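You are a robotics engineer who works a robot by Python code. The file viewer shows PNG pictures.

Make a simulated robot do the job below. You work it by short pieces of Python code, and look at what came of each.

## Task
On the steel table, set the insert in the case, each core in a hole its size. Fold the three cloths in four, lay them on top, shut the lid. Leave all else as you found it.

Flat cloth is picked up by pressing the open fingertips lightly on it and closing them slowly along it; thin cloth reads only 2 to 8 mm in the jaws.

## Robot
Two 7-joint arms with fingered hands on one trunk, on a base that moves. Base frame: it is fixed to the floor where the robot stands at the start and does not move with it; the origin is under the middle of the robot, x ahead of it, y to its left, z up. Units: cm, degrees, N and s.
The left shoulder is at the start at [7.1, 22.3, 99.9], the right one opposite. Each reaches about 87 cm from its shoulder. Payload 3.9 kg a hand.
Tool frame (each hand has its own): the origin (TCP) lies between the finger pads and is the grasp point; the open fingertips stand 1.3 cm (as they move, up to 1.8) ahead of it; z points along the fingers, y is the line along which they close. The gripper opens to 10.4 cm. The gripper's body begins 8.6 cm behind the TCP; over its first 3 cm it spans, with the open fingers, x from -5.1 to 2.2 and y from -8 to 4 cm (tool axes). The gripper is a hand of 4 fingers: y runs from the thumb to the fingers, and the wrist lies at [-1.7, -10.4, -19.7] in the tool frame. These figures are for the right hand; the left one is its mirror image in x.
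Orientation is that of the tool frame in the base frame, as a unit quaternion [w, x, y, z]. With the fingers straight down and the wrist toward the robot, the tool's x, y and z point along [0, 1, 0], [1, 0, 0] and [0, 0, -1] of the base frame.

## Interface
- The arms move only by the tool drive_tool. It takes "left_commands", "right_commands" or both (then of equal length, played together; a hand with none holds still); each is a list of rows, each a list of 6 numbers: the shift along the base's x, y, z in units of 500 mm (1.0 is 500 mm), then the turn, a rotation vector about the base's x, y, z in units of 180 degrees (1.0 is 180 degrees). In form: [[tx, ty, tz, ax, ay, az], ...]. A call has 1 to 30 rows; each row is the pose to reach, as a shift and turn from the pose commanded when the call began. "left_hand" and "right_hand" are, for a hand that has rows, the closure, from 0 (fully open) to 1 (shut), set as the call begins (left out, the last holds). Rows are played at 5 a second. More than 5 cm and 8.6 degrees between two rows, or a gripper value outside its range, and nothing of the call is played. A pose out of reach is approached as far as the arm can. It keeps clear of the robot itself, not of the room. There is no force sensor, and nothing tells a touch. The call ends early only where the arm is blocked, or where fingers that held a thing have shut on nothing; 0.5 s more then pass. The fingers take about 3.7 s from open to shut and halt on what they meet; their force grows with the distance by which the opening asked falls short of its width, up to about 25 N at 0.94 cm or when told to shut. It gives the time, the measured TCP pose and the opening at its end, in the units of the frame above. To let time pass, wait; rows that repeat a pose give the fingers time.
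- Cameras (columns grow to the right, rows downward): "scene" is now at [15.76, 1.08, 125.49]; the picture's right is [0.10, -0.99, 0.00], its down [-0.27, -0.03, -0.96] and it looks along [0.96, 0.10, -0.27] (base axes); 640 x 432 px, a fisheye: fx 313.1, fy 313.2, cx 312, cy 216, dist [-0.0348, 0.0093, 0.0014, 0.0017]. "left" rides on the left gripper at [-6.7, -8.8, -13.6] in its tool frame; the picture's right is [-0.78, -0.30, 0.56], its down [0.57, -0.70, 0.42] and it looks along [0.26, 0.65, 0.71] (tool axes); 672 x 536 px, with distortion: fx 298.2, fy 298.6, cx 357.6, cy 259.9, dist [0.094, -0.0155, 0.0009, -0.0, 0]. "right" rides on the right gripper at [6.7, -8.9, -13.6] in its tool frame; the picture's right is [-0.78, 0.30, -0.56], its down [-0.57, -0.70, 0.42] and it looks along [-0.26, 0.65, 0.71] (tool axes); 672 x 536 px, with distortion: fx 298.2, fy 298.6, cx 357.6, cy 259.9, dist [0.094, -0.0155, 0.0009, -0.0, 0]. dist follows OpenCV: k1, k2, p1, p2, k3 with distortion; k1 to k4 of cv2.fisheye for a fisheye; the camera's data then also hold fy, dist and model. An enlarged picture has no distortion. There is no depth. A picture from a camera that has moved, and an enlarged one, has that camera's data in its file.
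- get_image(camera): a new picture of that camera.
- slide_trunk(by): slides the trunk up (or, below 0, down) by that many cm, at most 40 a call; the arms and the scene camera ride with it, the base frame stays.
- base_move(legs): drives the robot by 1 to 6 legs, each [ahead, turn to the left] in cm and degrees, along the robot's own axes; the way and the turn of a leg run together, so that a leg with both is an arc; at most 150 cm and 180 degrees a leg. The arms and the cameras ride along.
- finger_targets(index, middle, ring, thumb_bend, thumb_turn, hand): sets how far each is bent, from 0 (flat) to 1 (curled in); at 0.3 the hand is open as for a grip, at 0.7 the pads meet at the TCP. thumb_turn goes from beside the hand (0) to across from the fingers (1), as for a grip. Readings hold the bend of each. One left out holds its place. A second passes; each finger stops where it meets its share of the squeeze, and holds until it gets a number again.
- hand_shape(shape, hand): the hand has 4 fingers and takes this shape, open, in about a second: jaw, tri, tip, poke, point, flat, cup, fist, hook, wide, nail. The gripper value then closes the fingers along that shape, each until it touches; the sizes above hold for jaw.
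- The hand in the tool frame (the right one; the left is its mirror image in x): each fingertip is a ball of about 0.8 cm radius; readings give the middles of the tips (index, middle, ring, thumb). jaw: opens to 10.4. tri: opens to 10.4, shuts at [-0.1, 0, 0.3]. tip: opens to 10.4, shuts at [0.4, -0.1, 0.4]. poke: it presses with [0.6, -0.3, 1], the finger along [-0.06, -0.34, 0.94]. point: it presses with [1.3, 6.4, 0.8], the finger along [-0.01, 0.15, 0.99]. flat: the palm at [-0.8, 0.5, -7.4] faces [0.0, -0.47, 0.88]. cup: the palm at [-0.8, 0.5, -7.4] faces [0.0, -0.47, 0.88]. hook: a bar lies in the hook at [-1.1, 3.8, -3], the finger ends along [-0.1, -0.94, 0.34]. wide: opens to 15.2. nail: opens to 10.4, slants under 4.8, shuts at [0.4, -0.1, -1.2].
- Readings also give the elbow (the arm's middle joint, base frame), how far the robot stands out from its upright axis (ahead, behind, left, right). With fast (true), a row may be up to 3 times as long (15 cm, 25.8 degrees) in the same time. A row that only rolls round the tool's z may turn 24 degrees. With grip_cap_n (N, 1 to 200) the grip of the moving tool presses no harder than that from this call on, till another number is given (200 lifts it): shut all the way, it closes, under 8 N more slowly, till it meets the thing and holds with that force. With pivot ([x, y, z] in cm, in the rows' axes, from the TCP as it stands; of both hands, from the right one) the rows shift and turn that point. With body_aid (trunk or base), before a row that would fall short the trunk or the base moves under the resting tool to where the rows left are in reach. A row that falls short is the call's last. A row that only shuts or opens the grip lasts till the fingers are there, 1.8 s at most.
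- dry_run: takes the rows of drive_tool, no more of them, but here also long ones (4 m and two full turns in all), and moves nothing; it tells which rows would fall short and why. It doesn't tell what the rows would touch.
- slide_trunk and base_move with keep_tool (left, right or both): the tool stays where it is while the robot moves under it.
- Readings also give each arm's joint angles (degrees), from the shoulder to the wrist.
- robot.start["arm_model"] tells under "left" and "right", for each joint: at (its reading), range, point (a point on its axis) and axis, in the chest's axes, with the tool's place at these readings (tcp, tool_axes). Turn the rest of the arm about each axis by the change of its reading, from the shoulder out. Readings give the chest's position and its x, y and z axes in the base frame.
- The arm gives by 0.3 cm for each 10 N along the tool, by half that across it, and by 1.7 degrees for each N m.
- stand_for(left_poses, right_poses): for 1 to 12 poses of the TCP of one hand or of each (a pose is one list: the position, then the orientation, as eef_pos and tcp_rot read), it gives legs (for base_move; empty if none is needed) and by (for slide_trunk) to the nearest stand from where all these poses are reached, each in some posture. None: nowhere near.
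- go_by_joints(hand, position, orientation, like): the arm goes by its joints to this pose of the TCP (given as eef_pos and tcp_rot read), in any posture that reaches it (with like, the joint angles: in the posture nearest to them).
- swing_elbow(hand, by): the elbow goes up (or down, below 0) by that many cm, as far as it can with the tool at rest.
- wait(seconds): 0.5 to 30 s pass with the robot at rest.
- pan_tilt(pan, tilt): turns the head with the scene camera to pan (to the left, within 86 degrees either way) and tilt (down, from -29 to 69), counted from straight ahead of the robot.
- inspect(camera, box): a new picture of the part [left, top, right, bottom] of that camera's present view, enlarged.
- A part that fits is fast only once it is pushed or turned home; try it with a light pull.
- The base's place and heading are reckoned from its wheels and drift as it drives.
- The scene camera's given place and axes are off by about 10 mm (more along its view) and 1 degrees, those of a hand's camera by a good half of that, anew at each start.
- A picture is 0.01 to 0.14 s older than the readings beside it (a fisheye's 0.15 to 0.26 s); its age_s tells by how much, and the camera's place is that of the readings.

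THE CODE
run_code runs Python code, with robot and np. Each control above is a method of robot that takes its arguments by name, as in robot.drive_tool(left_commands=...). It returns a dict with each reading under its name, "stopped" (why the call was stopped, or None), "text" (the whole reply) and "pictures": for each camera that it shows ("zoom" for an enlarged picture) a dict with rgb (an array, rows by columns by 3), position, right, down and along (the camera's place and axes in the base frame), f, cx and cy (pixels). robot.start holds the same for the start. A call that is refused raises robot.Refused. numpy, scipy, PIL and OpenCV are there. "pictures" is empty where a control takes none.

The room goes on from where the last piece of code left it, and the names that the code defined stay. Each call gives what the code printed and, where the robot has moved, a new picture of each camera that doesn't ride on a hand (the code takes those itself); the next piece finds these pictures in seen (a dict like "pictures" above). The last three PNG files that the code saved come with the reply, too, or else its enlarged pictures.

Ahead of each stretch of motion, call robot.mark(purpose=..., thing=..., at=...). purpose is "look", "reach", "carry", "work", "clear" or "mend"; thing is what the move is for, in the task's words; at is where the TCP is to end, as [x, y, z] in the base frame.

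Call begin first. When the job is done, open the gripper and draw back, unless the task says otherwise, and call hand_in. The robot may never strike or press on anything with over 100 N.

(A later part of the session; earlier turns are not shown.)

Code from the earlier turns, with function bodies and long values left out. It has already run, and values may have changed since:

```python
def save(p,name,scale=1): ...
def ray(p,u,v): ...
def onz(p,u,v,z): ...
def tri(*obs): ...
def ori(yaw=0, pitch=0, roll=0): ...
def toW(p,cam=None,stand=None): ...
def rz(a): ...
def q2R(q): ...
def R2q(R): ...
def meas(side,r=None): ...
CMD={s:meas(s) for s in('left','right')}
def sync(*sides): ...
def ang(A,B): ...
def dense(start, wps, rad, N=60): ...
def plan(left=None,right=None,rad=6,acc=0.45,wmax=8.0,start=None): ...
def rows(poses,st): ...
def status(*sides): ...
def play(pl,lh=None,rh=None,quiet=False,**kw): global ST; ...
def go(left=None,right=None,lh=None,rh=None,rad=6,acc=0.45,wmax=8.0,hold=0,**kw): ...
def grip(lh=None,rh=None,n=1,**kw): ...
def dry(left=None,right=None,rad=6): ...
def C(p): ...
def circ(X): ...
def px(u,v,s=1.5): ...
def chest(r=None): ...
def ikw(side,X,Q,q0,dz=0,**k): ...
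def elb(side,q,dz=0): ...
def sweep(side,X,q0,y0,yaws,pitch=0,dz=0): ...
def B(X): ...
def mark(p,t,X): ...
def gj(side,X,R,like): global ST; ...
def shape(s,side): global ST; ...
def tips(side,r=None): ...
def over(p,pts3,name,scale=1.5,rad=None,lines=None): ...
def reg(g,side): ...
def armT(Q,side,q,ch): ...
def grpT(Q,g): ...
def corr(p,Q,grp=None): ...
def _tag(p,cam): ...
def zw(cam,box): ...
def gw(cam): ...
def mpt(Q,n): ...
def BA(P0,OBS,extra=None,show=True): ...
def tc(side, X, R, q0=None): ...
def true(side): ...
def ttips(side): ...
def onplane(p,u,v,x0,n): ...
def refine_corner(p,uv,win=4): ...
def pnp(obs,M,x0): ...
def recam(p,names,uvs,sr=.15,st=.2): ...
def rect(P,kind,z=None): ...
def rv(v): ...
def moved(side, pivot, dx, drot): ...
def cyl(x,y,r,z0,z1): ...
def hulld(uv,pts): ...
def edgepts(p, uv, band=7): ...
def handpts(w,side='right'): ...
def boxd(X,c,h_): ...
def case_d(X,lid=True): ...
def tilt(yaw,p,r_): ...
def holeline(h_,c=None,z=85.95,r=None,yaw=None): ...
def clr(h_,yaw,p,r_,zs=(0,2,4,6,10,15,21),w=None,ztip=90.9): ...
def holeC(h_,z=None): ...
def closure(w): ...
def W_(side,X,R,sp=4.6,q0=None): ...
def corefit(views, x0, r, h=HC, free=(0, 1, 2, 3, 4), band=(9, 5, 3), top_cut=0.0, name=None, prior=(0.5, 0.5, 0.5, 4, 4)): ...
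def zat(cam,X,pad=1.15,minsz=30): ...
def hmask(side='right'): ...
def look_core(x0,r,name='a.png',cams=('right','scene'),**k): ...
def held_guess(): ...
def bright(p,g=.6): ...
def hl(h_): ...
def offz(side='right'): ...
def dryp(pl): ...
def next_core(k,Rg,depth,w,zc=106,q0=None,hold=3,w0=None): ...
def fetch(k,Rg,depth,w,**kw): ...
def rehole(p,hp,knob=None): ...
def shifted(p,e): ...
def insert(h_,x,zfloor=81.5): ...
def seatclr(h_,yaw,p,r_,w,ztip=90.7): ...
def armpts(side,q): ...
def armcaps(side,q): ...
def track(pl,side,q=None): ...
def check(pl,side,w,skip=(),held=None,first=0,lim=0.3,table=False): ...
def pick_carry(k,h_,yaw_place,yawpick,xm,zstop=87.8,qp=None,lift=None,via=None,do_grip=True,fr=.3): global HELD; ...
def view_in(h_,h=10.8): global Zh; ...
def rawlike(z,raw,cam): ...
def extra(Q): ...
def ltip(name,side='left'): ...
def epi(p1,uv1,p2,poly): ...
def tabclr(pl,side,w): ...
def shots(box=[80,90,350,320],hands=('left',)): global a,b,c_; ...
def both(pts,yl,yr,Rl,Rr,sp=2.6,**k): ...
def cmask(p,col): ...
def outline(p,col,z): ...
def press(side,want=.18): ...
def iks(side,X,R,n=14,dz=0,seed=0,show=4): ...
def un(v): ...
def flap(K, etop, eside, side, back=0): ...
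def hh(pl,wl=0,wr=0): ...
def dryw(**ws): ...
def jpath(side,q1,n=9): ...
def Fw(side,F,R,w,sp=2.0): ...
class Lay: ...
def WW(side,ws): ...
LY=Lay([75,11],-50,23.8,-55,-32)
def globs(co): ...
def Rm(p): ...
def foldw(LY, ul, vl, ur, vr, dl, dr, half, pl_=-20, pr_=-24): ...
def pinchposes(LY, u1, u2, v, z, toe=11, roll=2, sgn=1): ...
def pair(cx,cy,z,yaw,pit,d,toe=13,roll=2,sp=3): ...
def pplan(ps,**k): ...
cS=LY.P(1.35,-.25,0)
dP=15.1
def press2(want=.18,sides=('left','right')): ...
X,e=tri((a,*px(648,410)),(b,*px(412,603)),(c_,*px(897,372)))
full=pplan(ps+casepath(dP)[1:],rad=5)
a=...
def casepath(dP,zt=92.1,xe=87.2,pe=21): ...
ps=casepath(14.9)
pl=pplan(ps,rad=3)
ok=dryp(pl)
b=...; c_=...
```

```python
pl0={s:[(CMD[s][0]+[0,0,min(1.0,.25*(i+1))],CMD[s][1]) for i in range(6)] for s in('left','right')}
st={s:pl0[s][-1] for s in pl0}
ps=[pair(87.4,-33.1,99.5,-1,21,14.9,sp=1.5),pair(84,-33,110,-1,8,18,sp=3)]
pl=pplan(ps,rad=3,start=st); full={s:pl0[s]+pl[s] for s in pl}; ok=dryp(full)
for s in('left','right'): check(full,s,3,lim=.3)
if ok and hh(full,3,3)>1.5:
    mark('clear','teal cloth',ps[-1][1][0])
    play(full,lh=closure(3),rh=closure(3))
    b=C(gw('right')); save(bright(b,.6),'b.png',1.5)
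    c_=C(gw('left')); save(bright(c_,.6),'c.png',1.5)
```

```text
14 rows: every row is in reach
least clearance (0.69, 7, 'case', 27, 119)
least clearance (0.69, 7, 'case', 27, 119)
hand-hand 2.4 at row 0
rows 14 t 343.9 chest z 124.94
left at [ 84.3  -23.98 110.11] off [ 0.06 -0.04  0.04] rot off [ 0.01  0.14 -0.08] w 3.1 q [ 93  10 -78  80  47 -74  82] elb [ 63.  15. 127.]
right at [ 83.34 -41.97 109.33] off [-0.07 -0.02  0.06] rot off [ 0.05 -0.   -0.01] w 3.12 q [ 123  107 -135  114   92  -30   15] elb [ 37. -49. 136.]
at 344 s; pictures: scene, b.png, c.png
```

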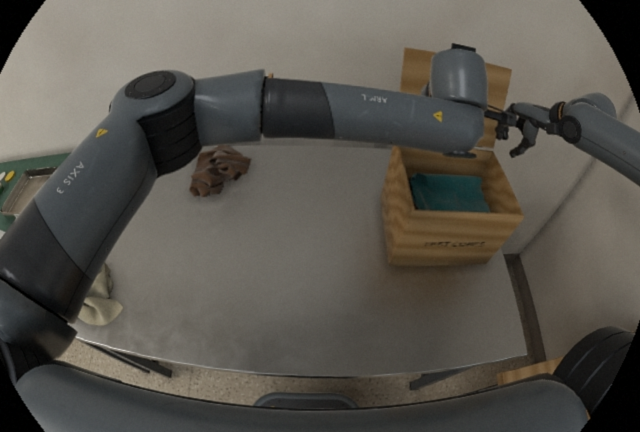

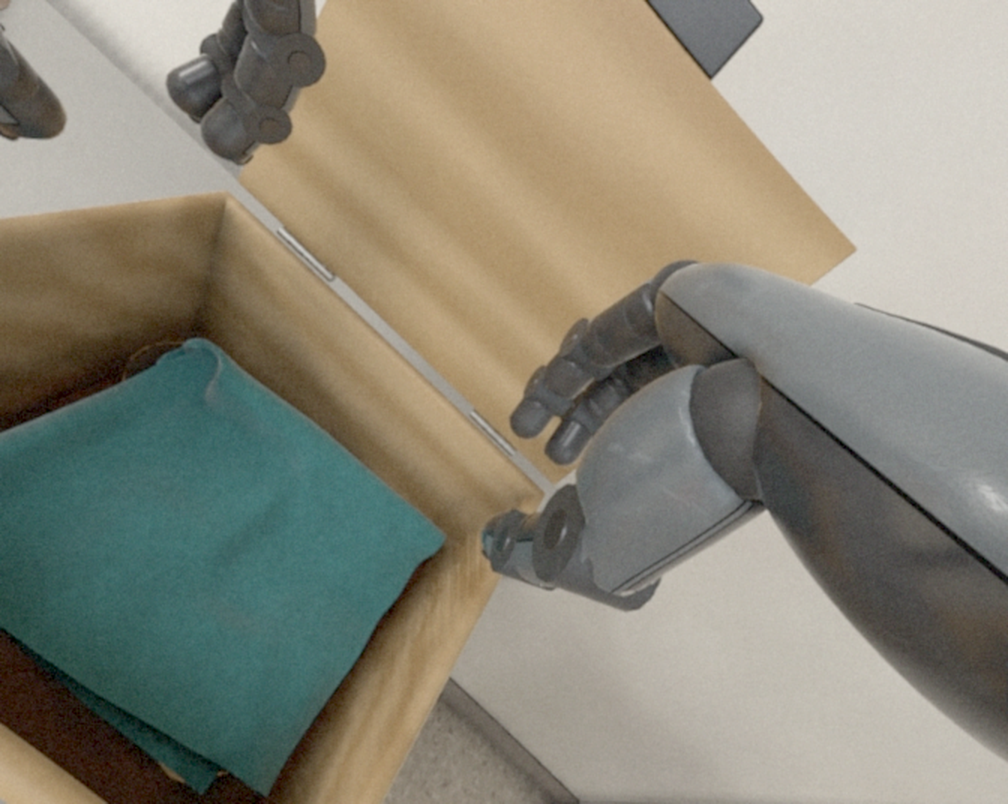

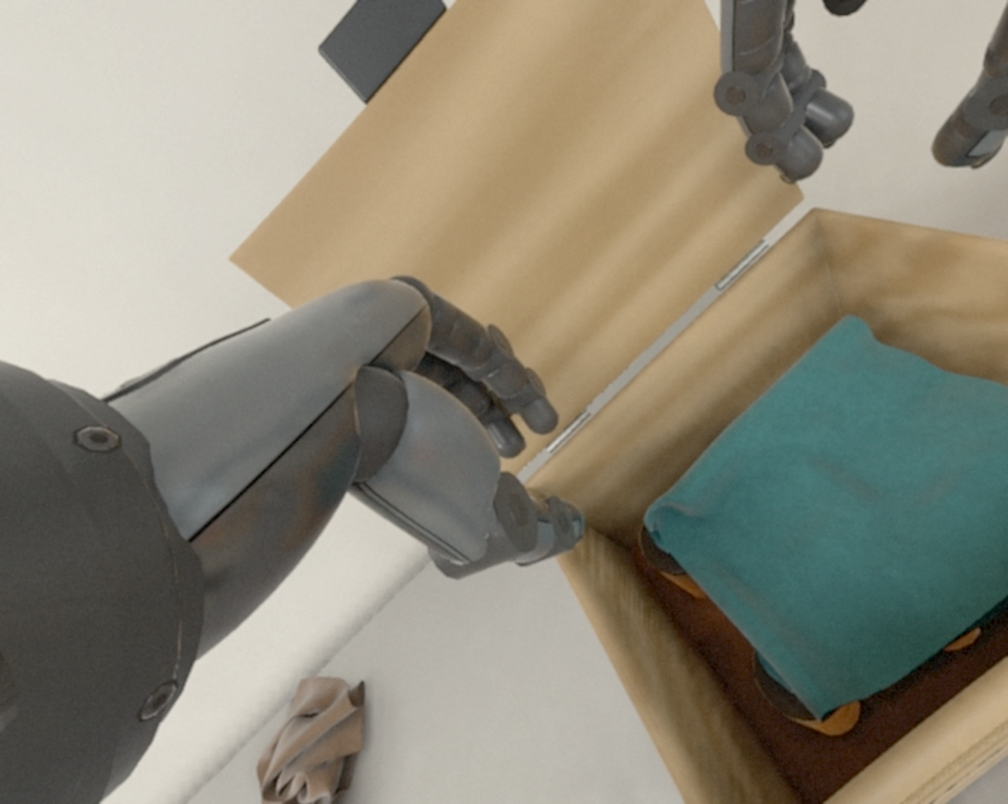

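```python
for u,v in [((195,340),(650,515)),((445,540),(850,317))]:
    X,e=tri((b,*px(*u)),(c_,*px(*v))); print(X.round(1),e)
print(onz(b,*px(265,793),92.8).round(1),onz(b,*px(205,793),92.4).round(1),onz(c_,*px(820,720),92.8).round(1))
Lw=[([80,5,108],ori(-25,0),4.6),([70,30,98],ori(-45,0),4.6),([63,40,93],ori(-55,0),4)]
pl=plan(left=WW('left',Lw),rad=10); ok=dryp(pl); check(pl,'left',4,lim=2); print(track(pl,'left')[-1].round())
if ok and hh(pl,4,3)>1.5:
    mark('reach','cream cloth',Lw[-1][0])
    play(pl,lh=closure(4.2))
    HP=[[53,43,82],[71,43,82],[53,66,82],[71,66,82]]
    a=zat('scene',HP,1.2); save(bright(a,.7),'a.png',1.5)
    c_=C(gw('left')); save(bright(c_,.8),'c.png',1.5)
```

```text
[ 87.8 -24.8  95.5] [0.3, 0.3]
[ 90.3 -44.3  92.5] [0.27, 0.27]
[ 75.6 -44.   92.8] [ 74.7 -42.   92.4] [ 76.3 -24.3  92.8]
18 rows: every row is in reach
least clearance (7.36, 0, 'case', 27, 119)
[ 63. 119. -95. 124. 140. -33. -74.]
hand-hand 6.6 at row 0
rows 18 t 347.9 chest z 124.79
left at [63.07 40.07 93.08] off [ 0.01  0.01 -0.  ] rot off [ 0.03 -0.26  0.12] w 4.15 q [ 56 119 -89 124 142 -33 -74] elb [ 32.  49. 136.]
at 348 s; pictures: scene, a.png, c.png
```

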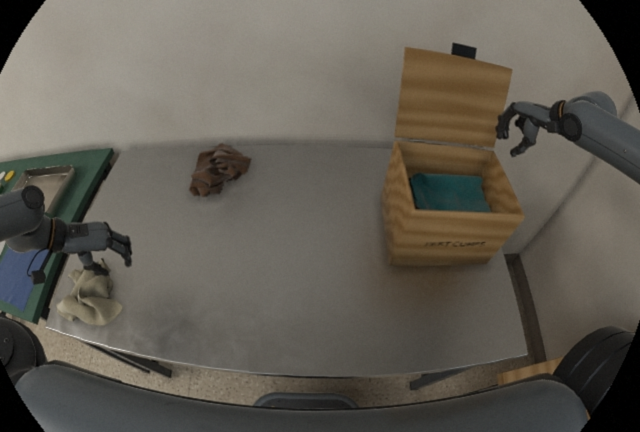

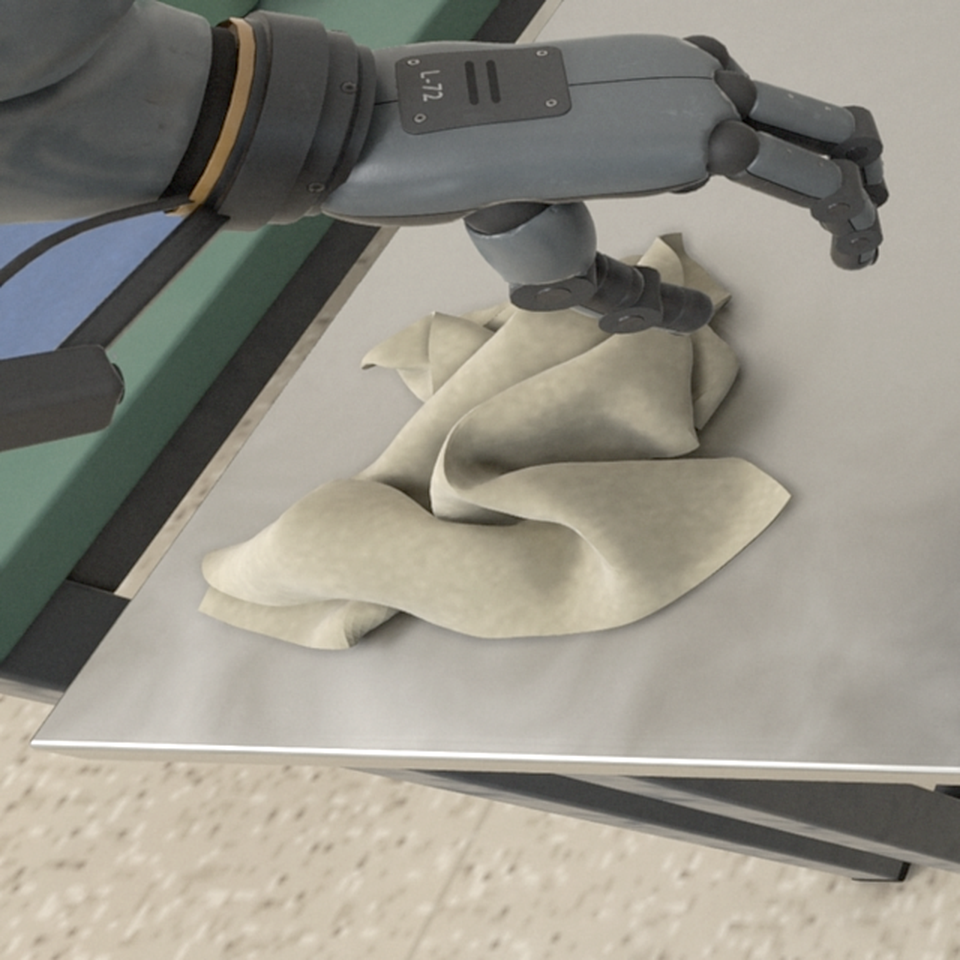

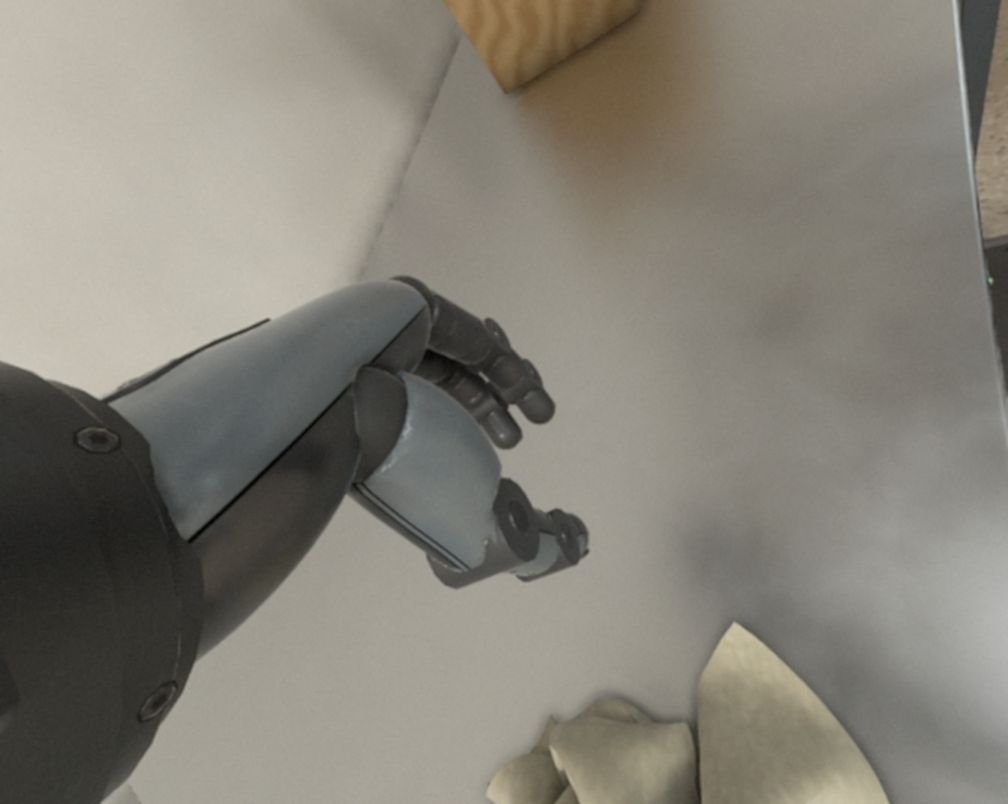

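```python
c2=C(zw('left',[420,380,620,536])); save(bright(c2,.8),'c.png',1.5)
a2=zat('scene',[[52,42,82],[64,42,82],[52,54,82],[64,54,82]],1.2); save(bright(a2,.8),'a.png',1.5)
K,e=tri((a,*px(791,496)),(c_,*px(734,621))); print(K,e)
```

```text
[58.44 43.68 80.57] [0.06, 0.06]
at 348 s; pictures: c.png, a.png
```

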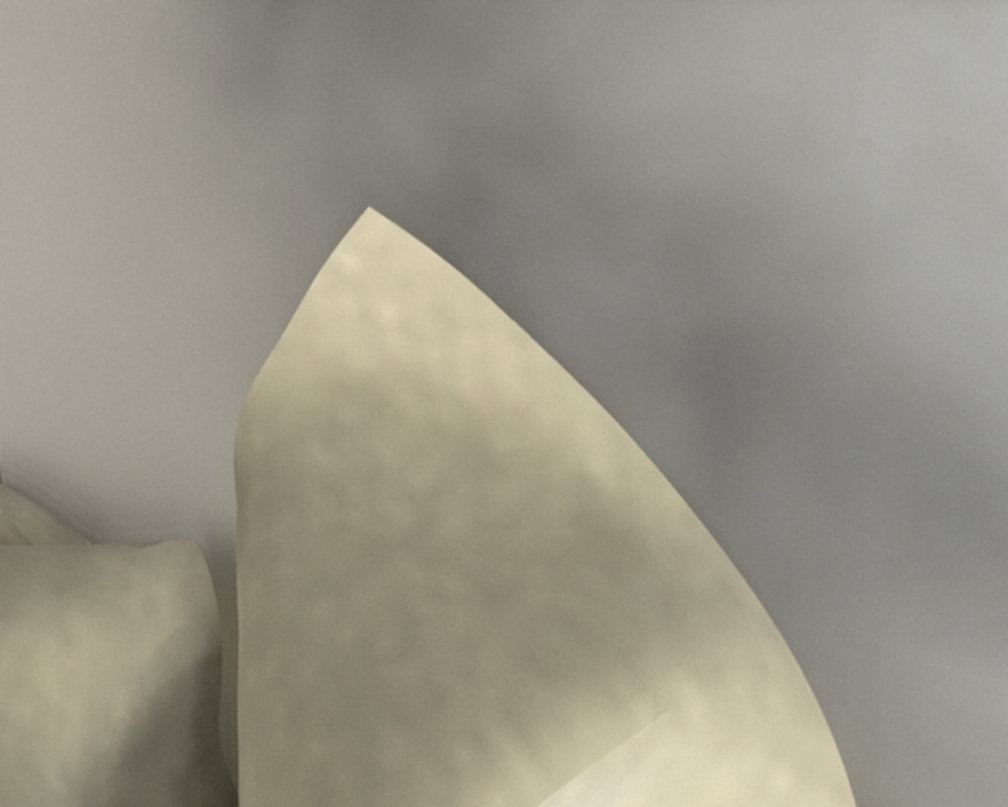

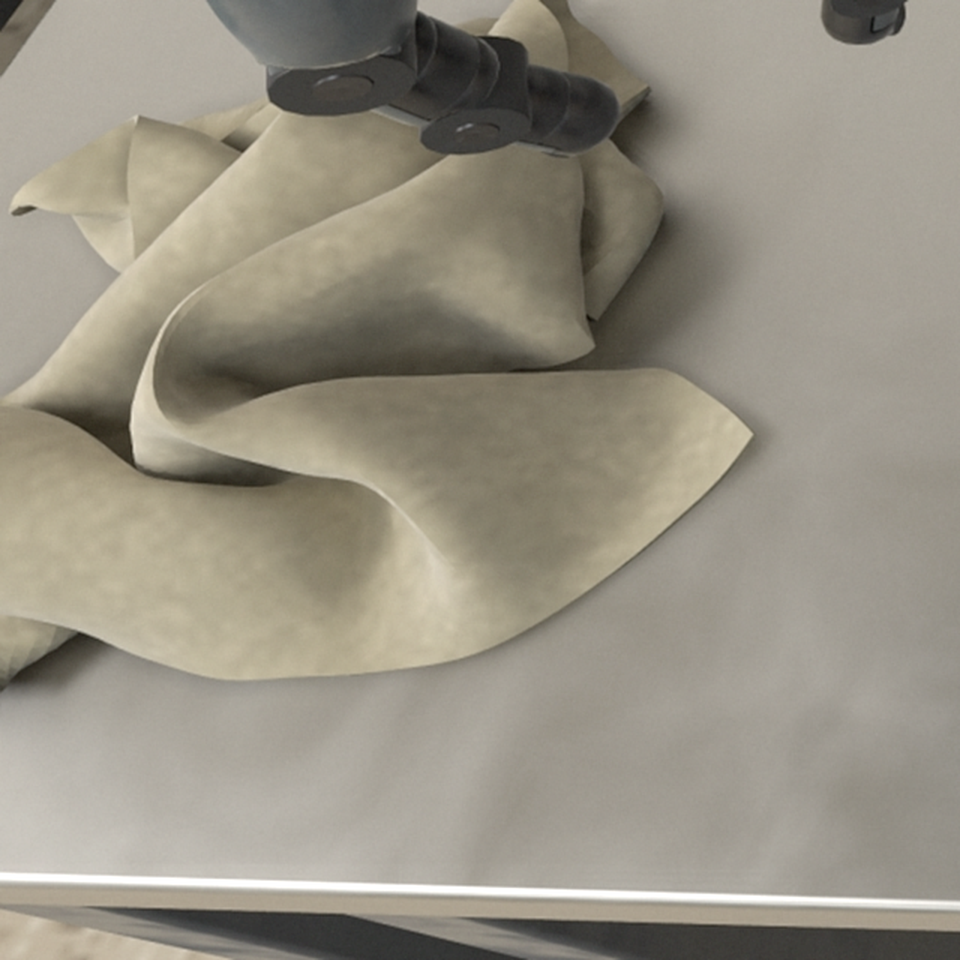

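```python
K,e=tri((a2,*px(753,434)),(c2,*px(369,206))); print(K,e)
for uv in [(330,256),(290,322),(250,392),(235,450),(238,600),(238,800)]:
    X,e=epi(c2,uv,a2,[(753,434),(715,397),(668,370),(600,369),(500,372),(340,378)]); print('back',X.round(1),round(e,2))
for uv in [(450,266),(530,335),(630,440),(740,570),(820,705),(855,800)]:
    X,e=epi(c2,uv,a2,[(753,434),(705,495),(640,555),(560,610),(480,655),(400,670),(220,680)]); print('front',X.round(1),round(e,2))
a3=zat('scene',[[50,55,82],[60,55,82],[50,68,82],[60,68,82]],1.3); save(bright(a3,.9),'a.png',1.5)
fr=[(791,496),(740,548),(680,597),(620,626),(560,635),(485,638),(410,612),(370,600),(310,600),(250,602),(215,588),(203,570)]
Y=np.array([onz(a,*px(*u),z) for u,z in zip(fr,[80.6,80.5,80.5,80.5,80.5,80.5,81.5,82,82,82,82,82])]); print(Y.round(1),np.linalg.norm(np.diff(Y,axis=0),axis=1).sum())
print(onz(a,*px(198,610),80.5))
```

```text
[58.45 43.72 80.52] [0.04, 0.04]
back [58.9 44.5 80.7] 0.0
back [59.5 45.5 80.5] 0.0
back [59.9 46.5 80.7] 0.0
back [60.4 47.4 79.6] 0.08
back [61.5 50.  75.4] 0.0
back [63.7 54.6 67.6] 0.0
front [57.5 44.3 80.3] 0.0
front [56.5 44.9 80.1] 0.02
front [55.3 45.8 80. ] 0.0
front [54.1 46.9 80.1] 0.0
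front [53.4 48.  80. ] 0.0
front [53.1 48.8 79.8] 0.0
[[58.4 43.7 80.6]
 [56.2 44.9 80.5]
 [54.1 46.5 80.5]
 [52.9 48.4 80.5]
 [52.6 50.7 80.5]
 [52.4 53.8 80.5]
 [53.1 56.6 81.5]
 [53.5 58.  82. ]
 [53.5 60.5 82. ]
 [53.3 62.9 82. ]
 [53.9 64.7 82. ]
 [54.6 65.7 82. ]] 25.400899748746408
[53.37 66.41 80.5 ]
at 348 s; pictures: a.png
```

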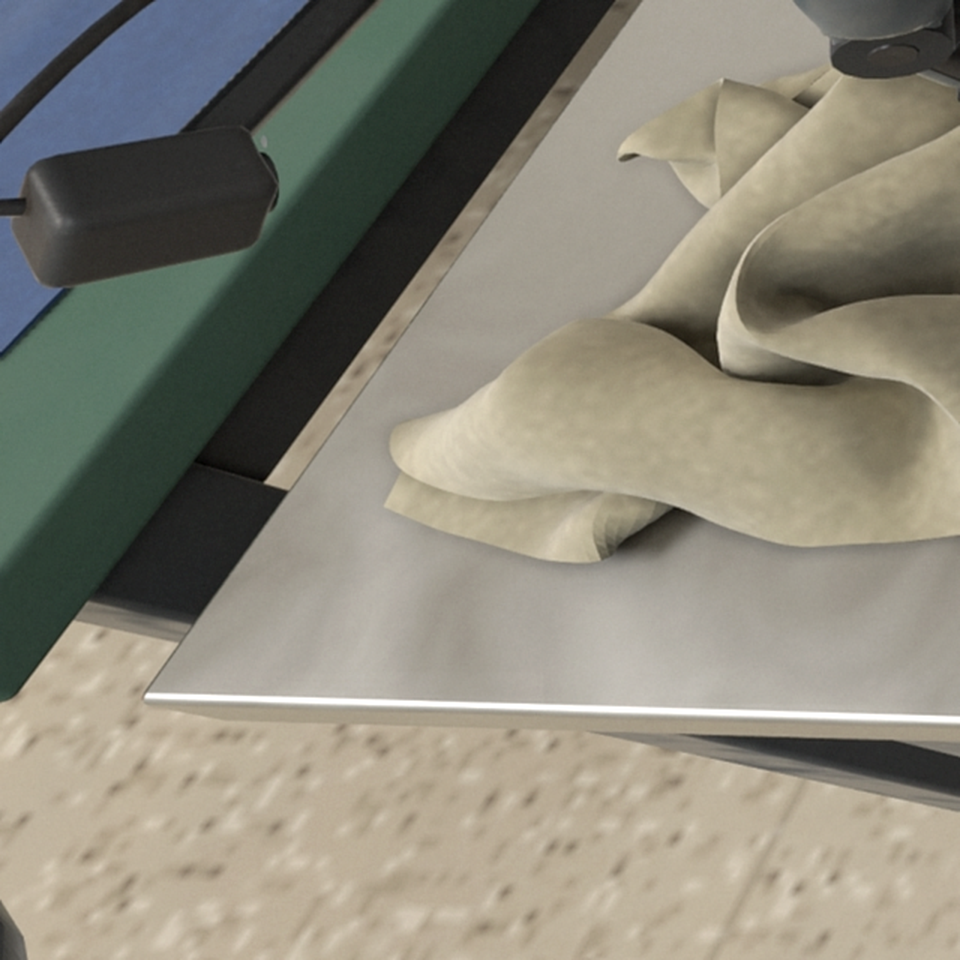

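```python
Rp=ori(-80); Xp=np.array([57.0,47.4,81.3])
Lw=[(Xp+[0.5,-0.5,5],Rp,3),(Xp+[0,0,1.5],Rp,1.5),(Xp,Rp,.7)]
pl=plan(left=WW('left',Lw),rad=2)
hang=[(Xp+[1,-1,10],Rp,3),([70,36,110],ori(-55),4),([80,24,128],ori(-5,5),4)]
full=plan(left=WW('left',Lw+hang),rad=3); ok=dryp(full); print(track(full,'left')[len(pl['left'])].round(),track(full,'left')[-1].round())
if dryp(pl):
    mark('reach','cream cloth: corner',Xp)
    if play(pl,lh=closure(3.3)): press('left')
    print(ttips('left'))
    a=zat('scene',[[52,42,82],[64,42,82],[52,54,82],[64,54,82]],1.3); save(bright(a,.8),'a.png',1.5)
    c_=C(zw('left',[260,200,540,460])); save(bright(c_,.8),'c.png',1.5)
```

```text
27 rows: every row is in reach
[-34.  80.   9. 102. 119. -67. -95.] [-22. 126.  47. 119. 100. -58.  48.]
10 rows: every row is in reach
rows 10 t 350.4 chest z 124.92
left at [57.08 47.44 81.57] off [ 0.02 -0.02  0.18] rot off [ 0.04 -0.14 -0.1 ] w 3.44 q [  54  101 -104   95  158  -49 -123] elb [ 39.  50. 130.]
press 0.18 [81.04 81.17 81.21]
[[56.52 44.86 81.04]
 [58.44 45.31 81.17]
 [59.85 48.68 86.85]
 [56.58 49.98 81.21]]
at 350 s; pictures: scene, a.png, c.png
```

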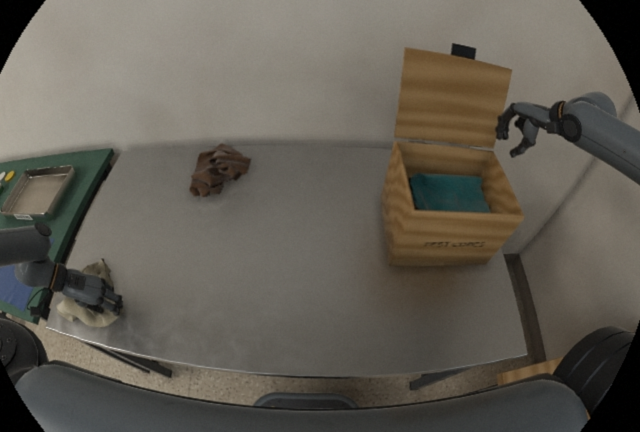

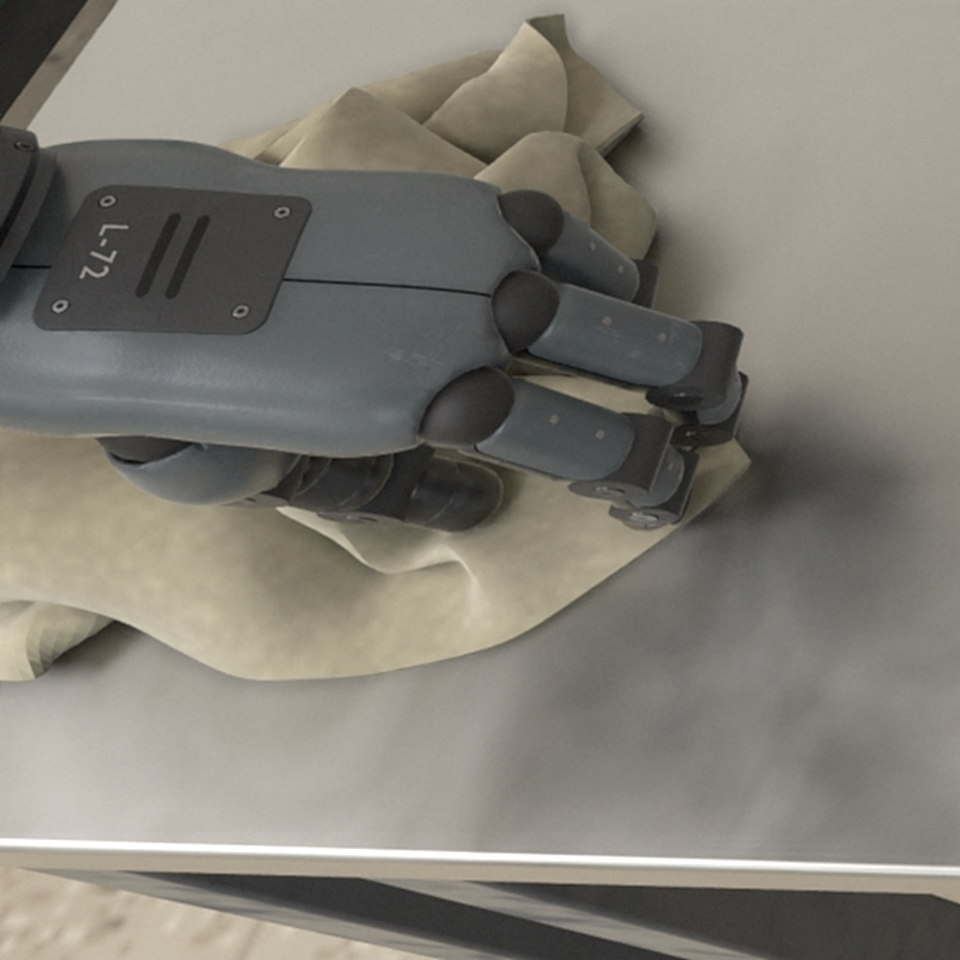

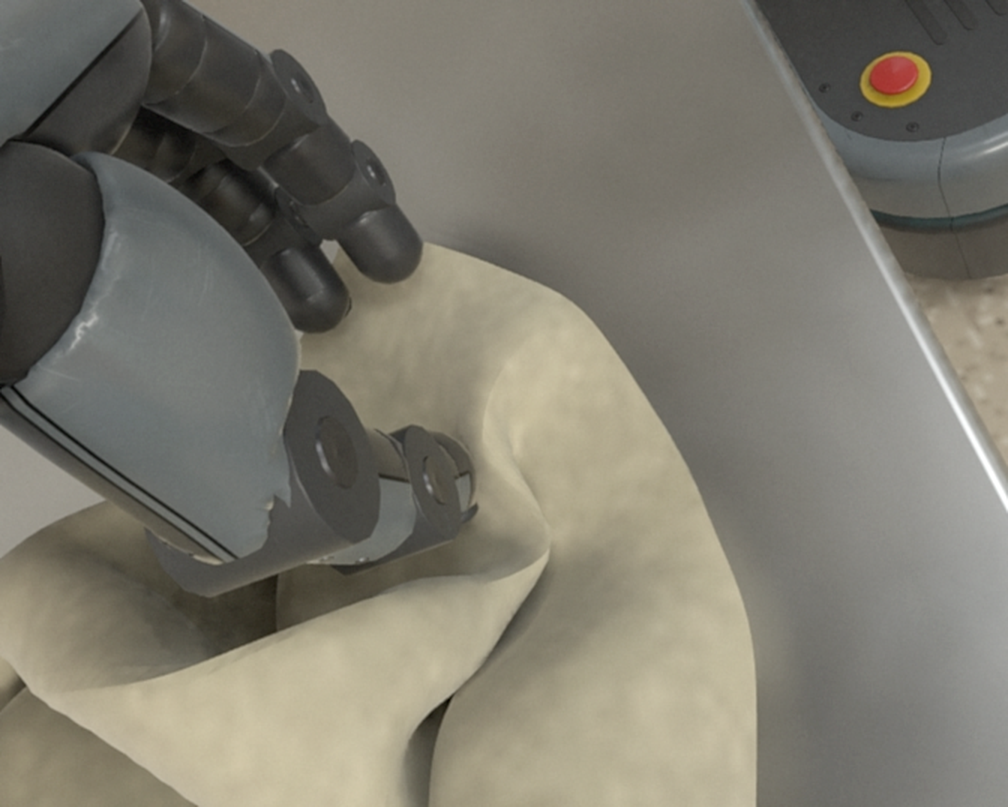

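```python
mark('work','cream cloth: pinch the corner',Xp)
grip(lh=1,n=3)
c_=C(zw('left',[260,200,540,460])); save(bright(c_,.8),'c0.png',1.5)
Lw=[([58,46.5,87],ori(-78),2),([73,35,101],ori(-52),4),([81,26,116],ori(-20),4),([81,23,128],ori(5,0,10),3)]
Rw=[([82,-39,112],ori(10,5),3),([77,-22,116],ori(8,0,15),4),([75,-8,113],ori(-5,0,40),4),([74,-1,107],ori(-15,0,58),3)]
pl=plan(left=WW('left',Lw),right=WW('right',Rw),rad=7); ok=dryp(pl); check(pl,'right',3.5,lim=2)
for s in('left','right'): print([q.round().astype(int).tolist() for q in track(pl,s)[::5]+track(pl,s)[-1:]])
if ok and hh(pl,0,4)>3:
    mark('work','cream cloth: hang it from the corner',Lw[-1][0])
    play(pl,rh=closure(3.8)); ST=robot.wait(seconds=1.5)
    a=C(zw('scene',[110,30,330,270])); save(bright(a,.8),'a.png',1.5)
    b=C(gw('right')); save(bright(b,.8),'b.png',1.5)
```

```text
rows 3 t 353.5 chest z 124.91
left at [57.09 47.49 81.64] off [0.03 0.03 0.25] rot off [ 0.04 -0.14  0.05] w 0.0 q [  54  101 -104   95  158  -49 -123] elb [ 39.  50. 130.]
20 rows: every row is in reach
least clearance (7.77, 0, 'case', 27, 119)
[[31, 103, -78, 97, 154, -50, -118], [25, 113, -57, 111, 151, -45, -93], [28, 111, -36, 124, 120, -38, -26], [51, 89, -30, 125, 80, -75, 39], [101, 86, -72, 121, 82, -88, 60]]
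[[71, 109, -79, 116, 91, -33, 17], [9, 94, -1, 124, 82, -57, 33], [24, 84, -11, 136, 78, -64, 60], [13, 37, -21, 144, 33, -76, 78], [-1, 22, -33, 140, 7, -62, 83]]
hand-hand 24.9 at row 17
rows 20 t 358.0 chest z 124.8
left at [ 81.02  23.07 128.15] off [0.05 0.01 0.03] rot off [ 0.06  0.   -0.15] w 0.0 q [ 99  85 -68 121  81 -90  59] elb [ 48.  45. 138.]
right at [ 73.64  -0.83 106.79] off [-0.01 -0.    0.06] rot off [-0.39 -0.11 -0.06] w 3.76 q [  70   78 -100  139  -15  -42  172] elb [ 50. -47. 127.]
at 360 s; pictures: scene, c0.png, a.png, b.png
```

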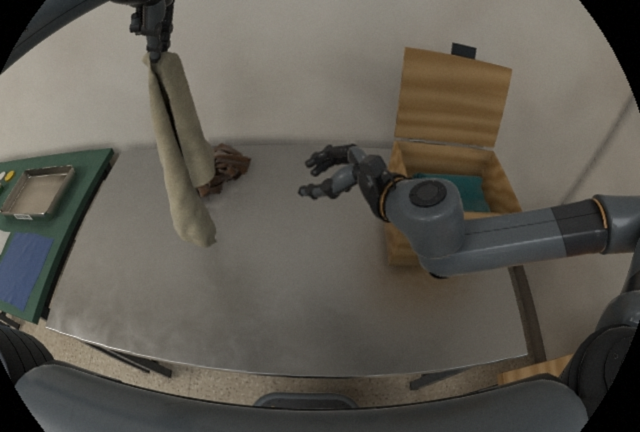

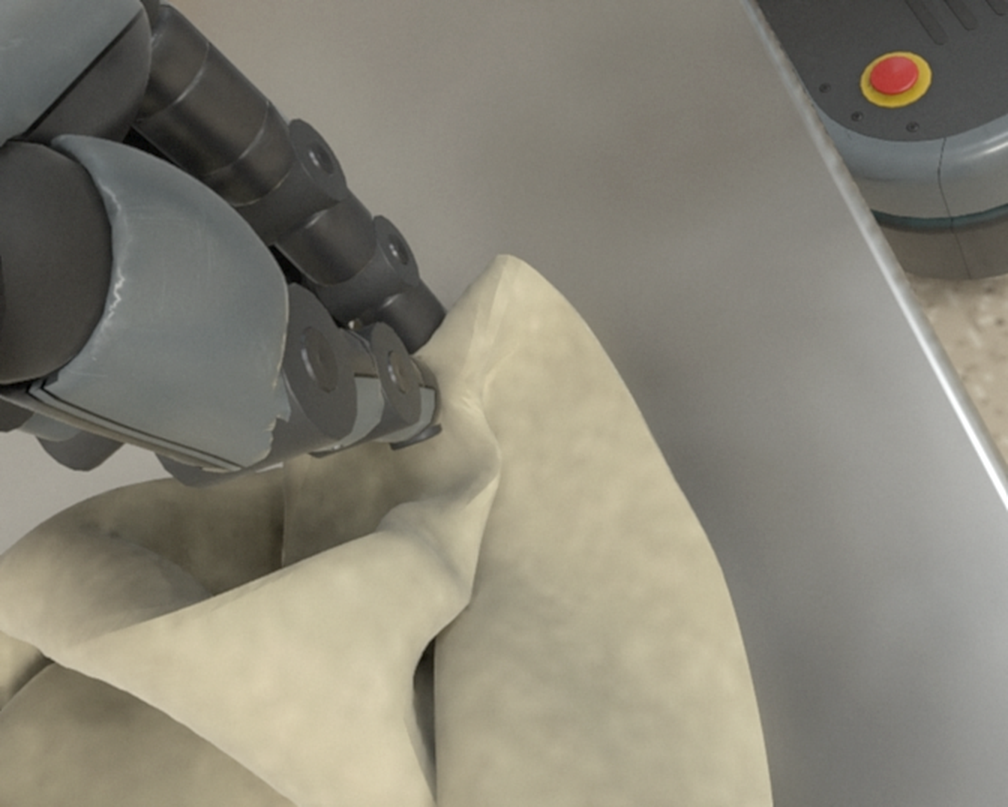

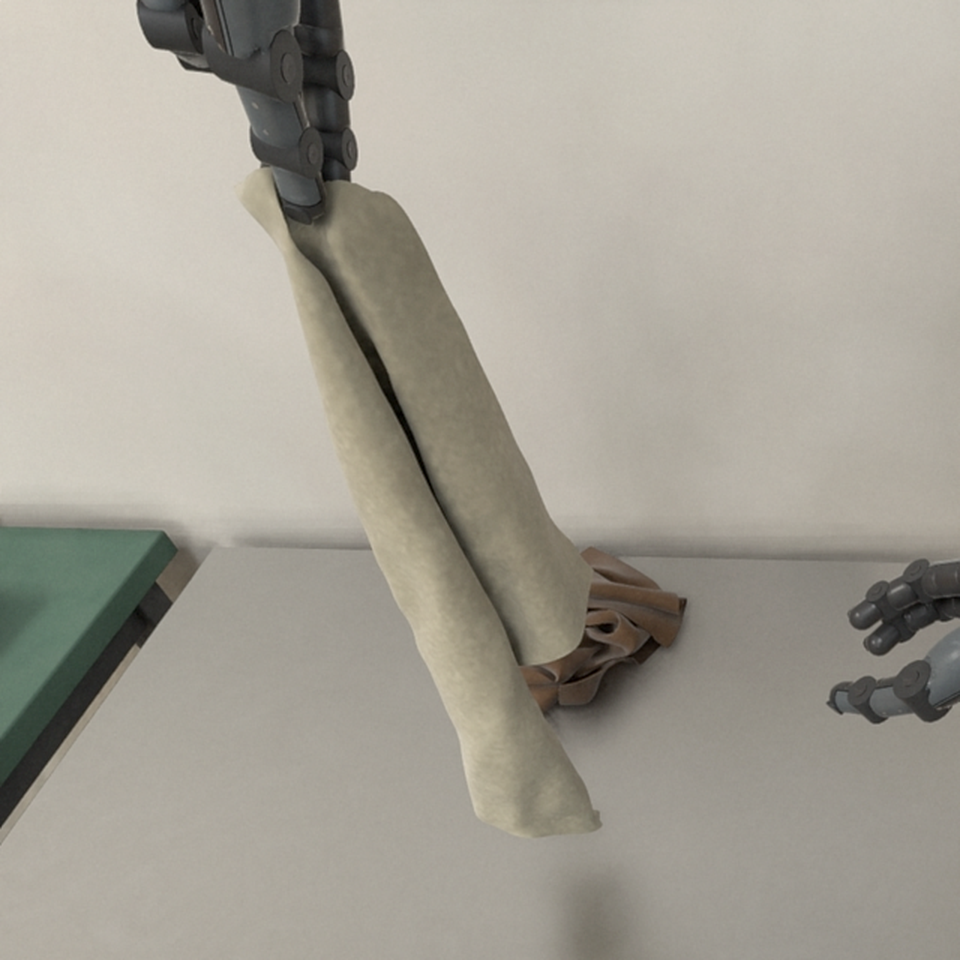

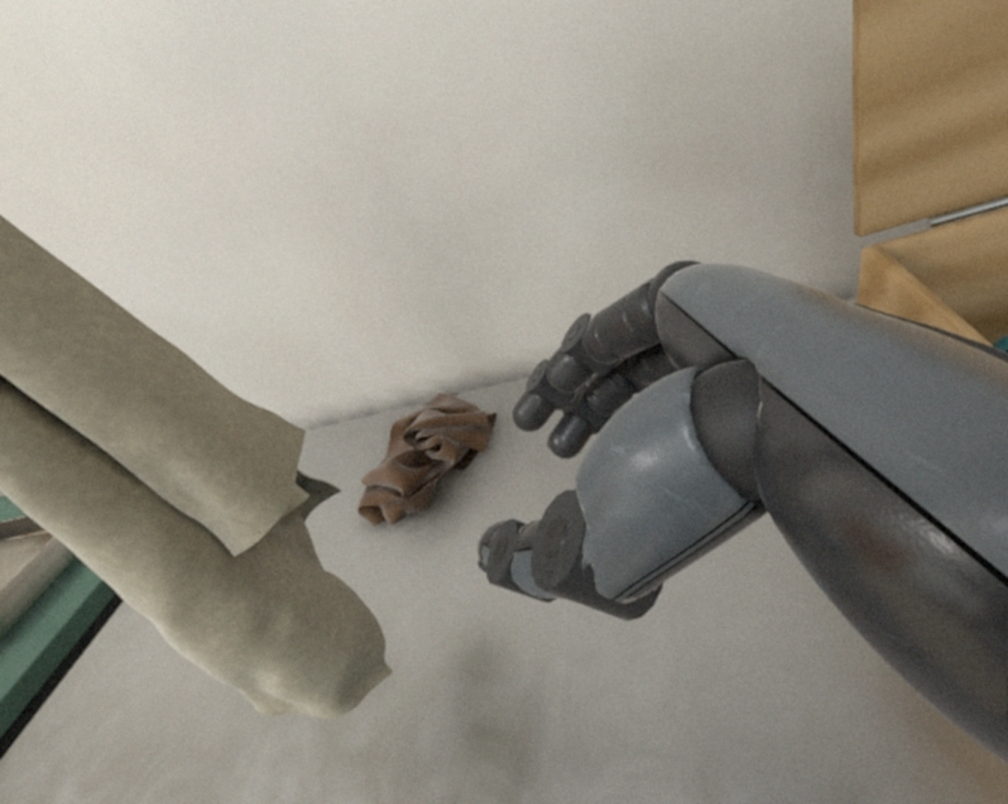

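```python
a=C(zw('scene',[150,125,270,255])); save(bright(a,.8),'a.png',1.5)
b=C(zw('right',[70,230,300,490])); save(bright(b,.7),'b.png',1.5)
c_=C(gw('left')); save(bright(c_,.8),'c.png',1.5)
```

```text
at 364 s; pictures: a.png, b.png, c.png
```

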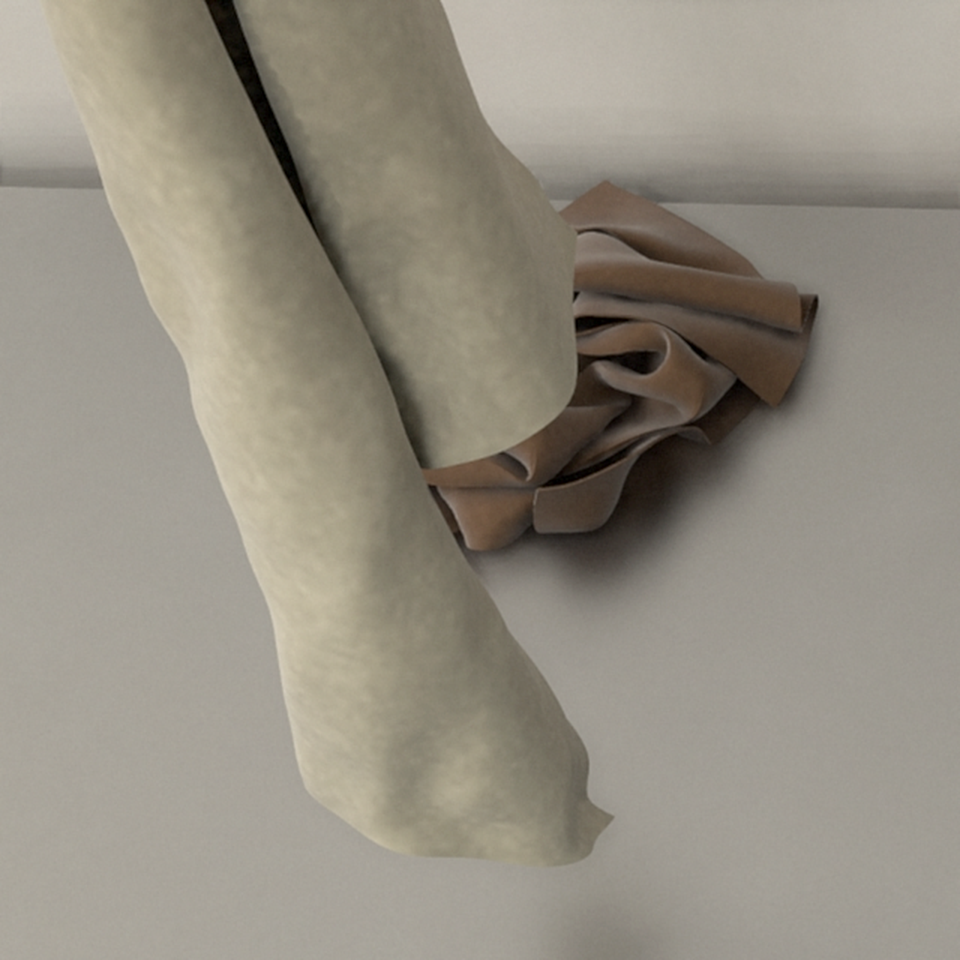

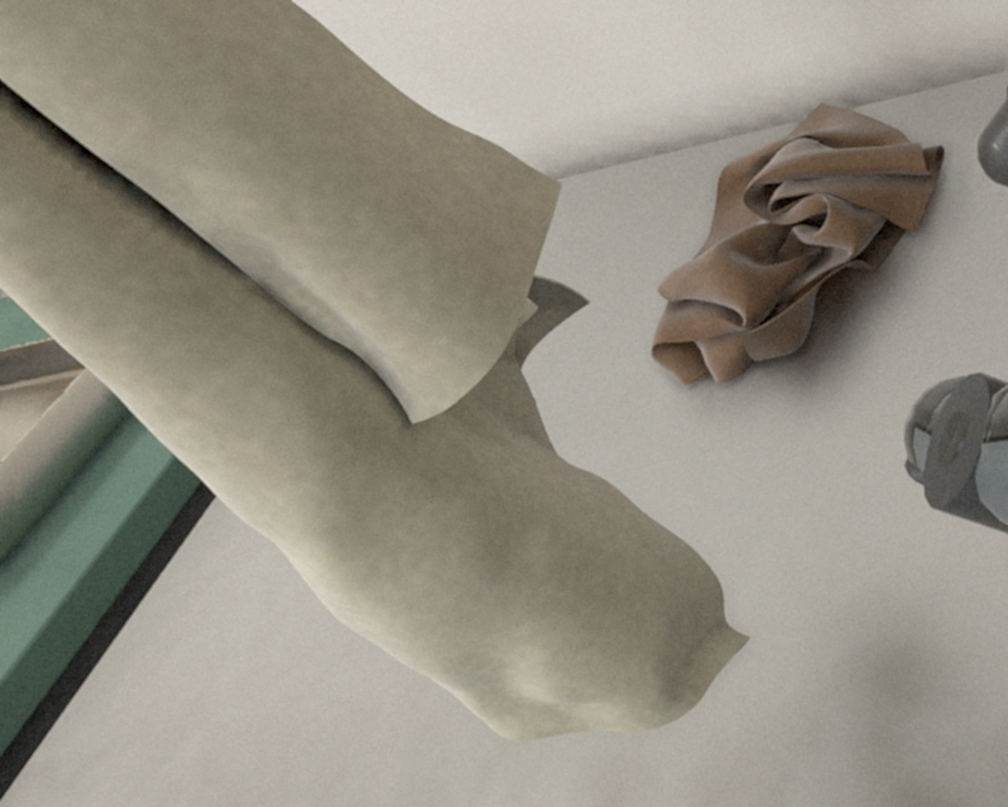

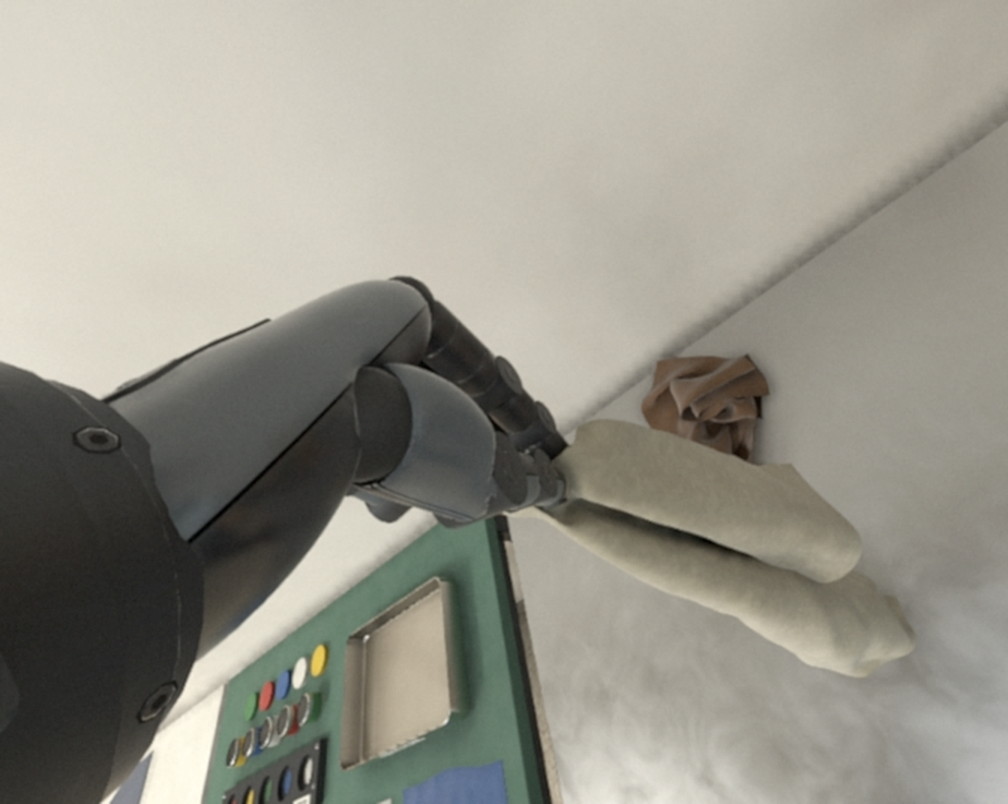

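```python
TL=true('left')[0]
K,e=tri((a,*px(576,230)),(b,*px(561,183)),(c_,*px(792,464))); print('B',K.round(1),e,np.linalg.norm(K-TL).round(1))
X,e=tri((a,*px(614,819)),(b,*px(749,638))); print('C',X.round(1),e,np.linalg.norm(X-TL).round(1))
for uv in [(530,168),(490,142),(440,120),(380,75),(295,3)]:
    X,e=epi(b,uv,a,[(576,230),(548,200),(530,170),(495,135),(470,85),(440,5)]); print('top',X.round(1),round(e,2),np.linalg.norm(X-K).round(1))
for uv in [(550,225),(540,260),(528,297),(537,307),(510,340),(480,380),(445,410),(413,423)]:
    X,e=epi(b,uv,a,[(576,230),(574,300),(577,380),(565,410),(520,445),(470,463),(423,469)]); print('side',X.round(1),round(e,2),np.linalg.norm(X-K).round(1))
o,d=ray(b,*px(589,301)); print([ (o+d*t).round(1).tolist() for t in (34,37,40,43,46)],[np.linalg.norm(o+d*t-TL).round(1) for t in (34,37,40,43,46)])
```

```text
B [ 84.9  18.1 103.7] [0.34, 0.22, 0.21] 25.1
C [77.2 19.9 84.6] [0.15, 0.15] 43.7
top [ 83.9  17.6 105. ] 0.0 1.7
top [ 84.1  18.3 106.2] 0.0 2.7
top [ 83.6  18.5 107.8] 0.0 4.4
top [ 83.8  19.1 109.7] 0.0 6.2
top [ 83.5  19.1 112.6] 0.02 9.0
side [ 83.1  17.9 103.2] 0.02 1.8
side [ 81.7  17.6 103.1] 0.02 3.3
side [ 80.2  17.2 103.1] 0.0 4.8
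side [ 80.3  17.4 102.5] 0.02 4.8
side [ 78.8  17.3 102.9] 0.0 6.1
side [ 78.   18.3 102.4] 0.0 7.0
side [ 77.6  20.  101.8] 0.0 7.7
side [ 77.3  21.  101.8] 0.02 8.2
[[81.0, 16.6, 101.5], [82.6, 18.6, 99.9], [84.1, 20.6, 98.3], [85.7, 22.6, 96.7], [87.2, 24.6, 95.2]] [np.float64(27.3), np.float64(28.5), np.float64(29.9), np.float64(31.6), np.float64(33.5)]
at 364 s; pictures: none, as the robot has not moved
```

```python
pl=plan(left=WW('left',[([79,22,128],ori(-72,0,10),3)]),right=WW('right',[([76,5,106.5],ori(14,0,65),3)]),wmax=6)
ok=dryp(pl); check(pl,'right',3.8,lim=3)
if ok and hh(pl,0,3.8)>3:
    mark('reach','cream cloth: next corner',[76,5,106.5])
    play(pl); ST=robot.wait(seconds=2.0)
    a=C(zw('scene',[140,110,290,260])); save(bright(a,.7),'a.png',1.5)
    b=C(zw('right',[80,170,420,450])); save(bright(b,.7),'b.png',1.5)
    c_=C(gw('left')); save(bright(c_,.8),'c.png',1.5)
```

```text
16 rows: every row is in reach
least clearance (7.44, 15, 'case', 132, 119)
hand-hand 23.8 at row 15
rows 16 t 368.5 chest z 124.92
left at [ 79.01  22.09 128.11] off [0.05 0.02 0.02] rot off [ 0.07  0.25 -0.07] w 0.0 q [ 89  92 -57 109 126 -73 -32] elb [ 45.  47. 136.]
right at [ 75.72   5.05 106.01] off [0.01 0.05 0.02] rot off [-0.1  -0.11  0.18] w 3.76 q [ 55  65 -80 116  -8  -1 153] elb [ 52. -44. 120.]
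at 371 s; pictures: scene, a.png, b.png, c.png
```

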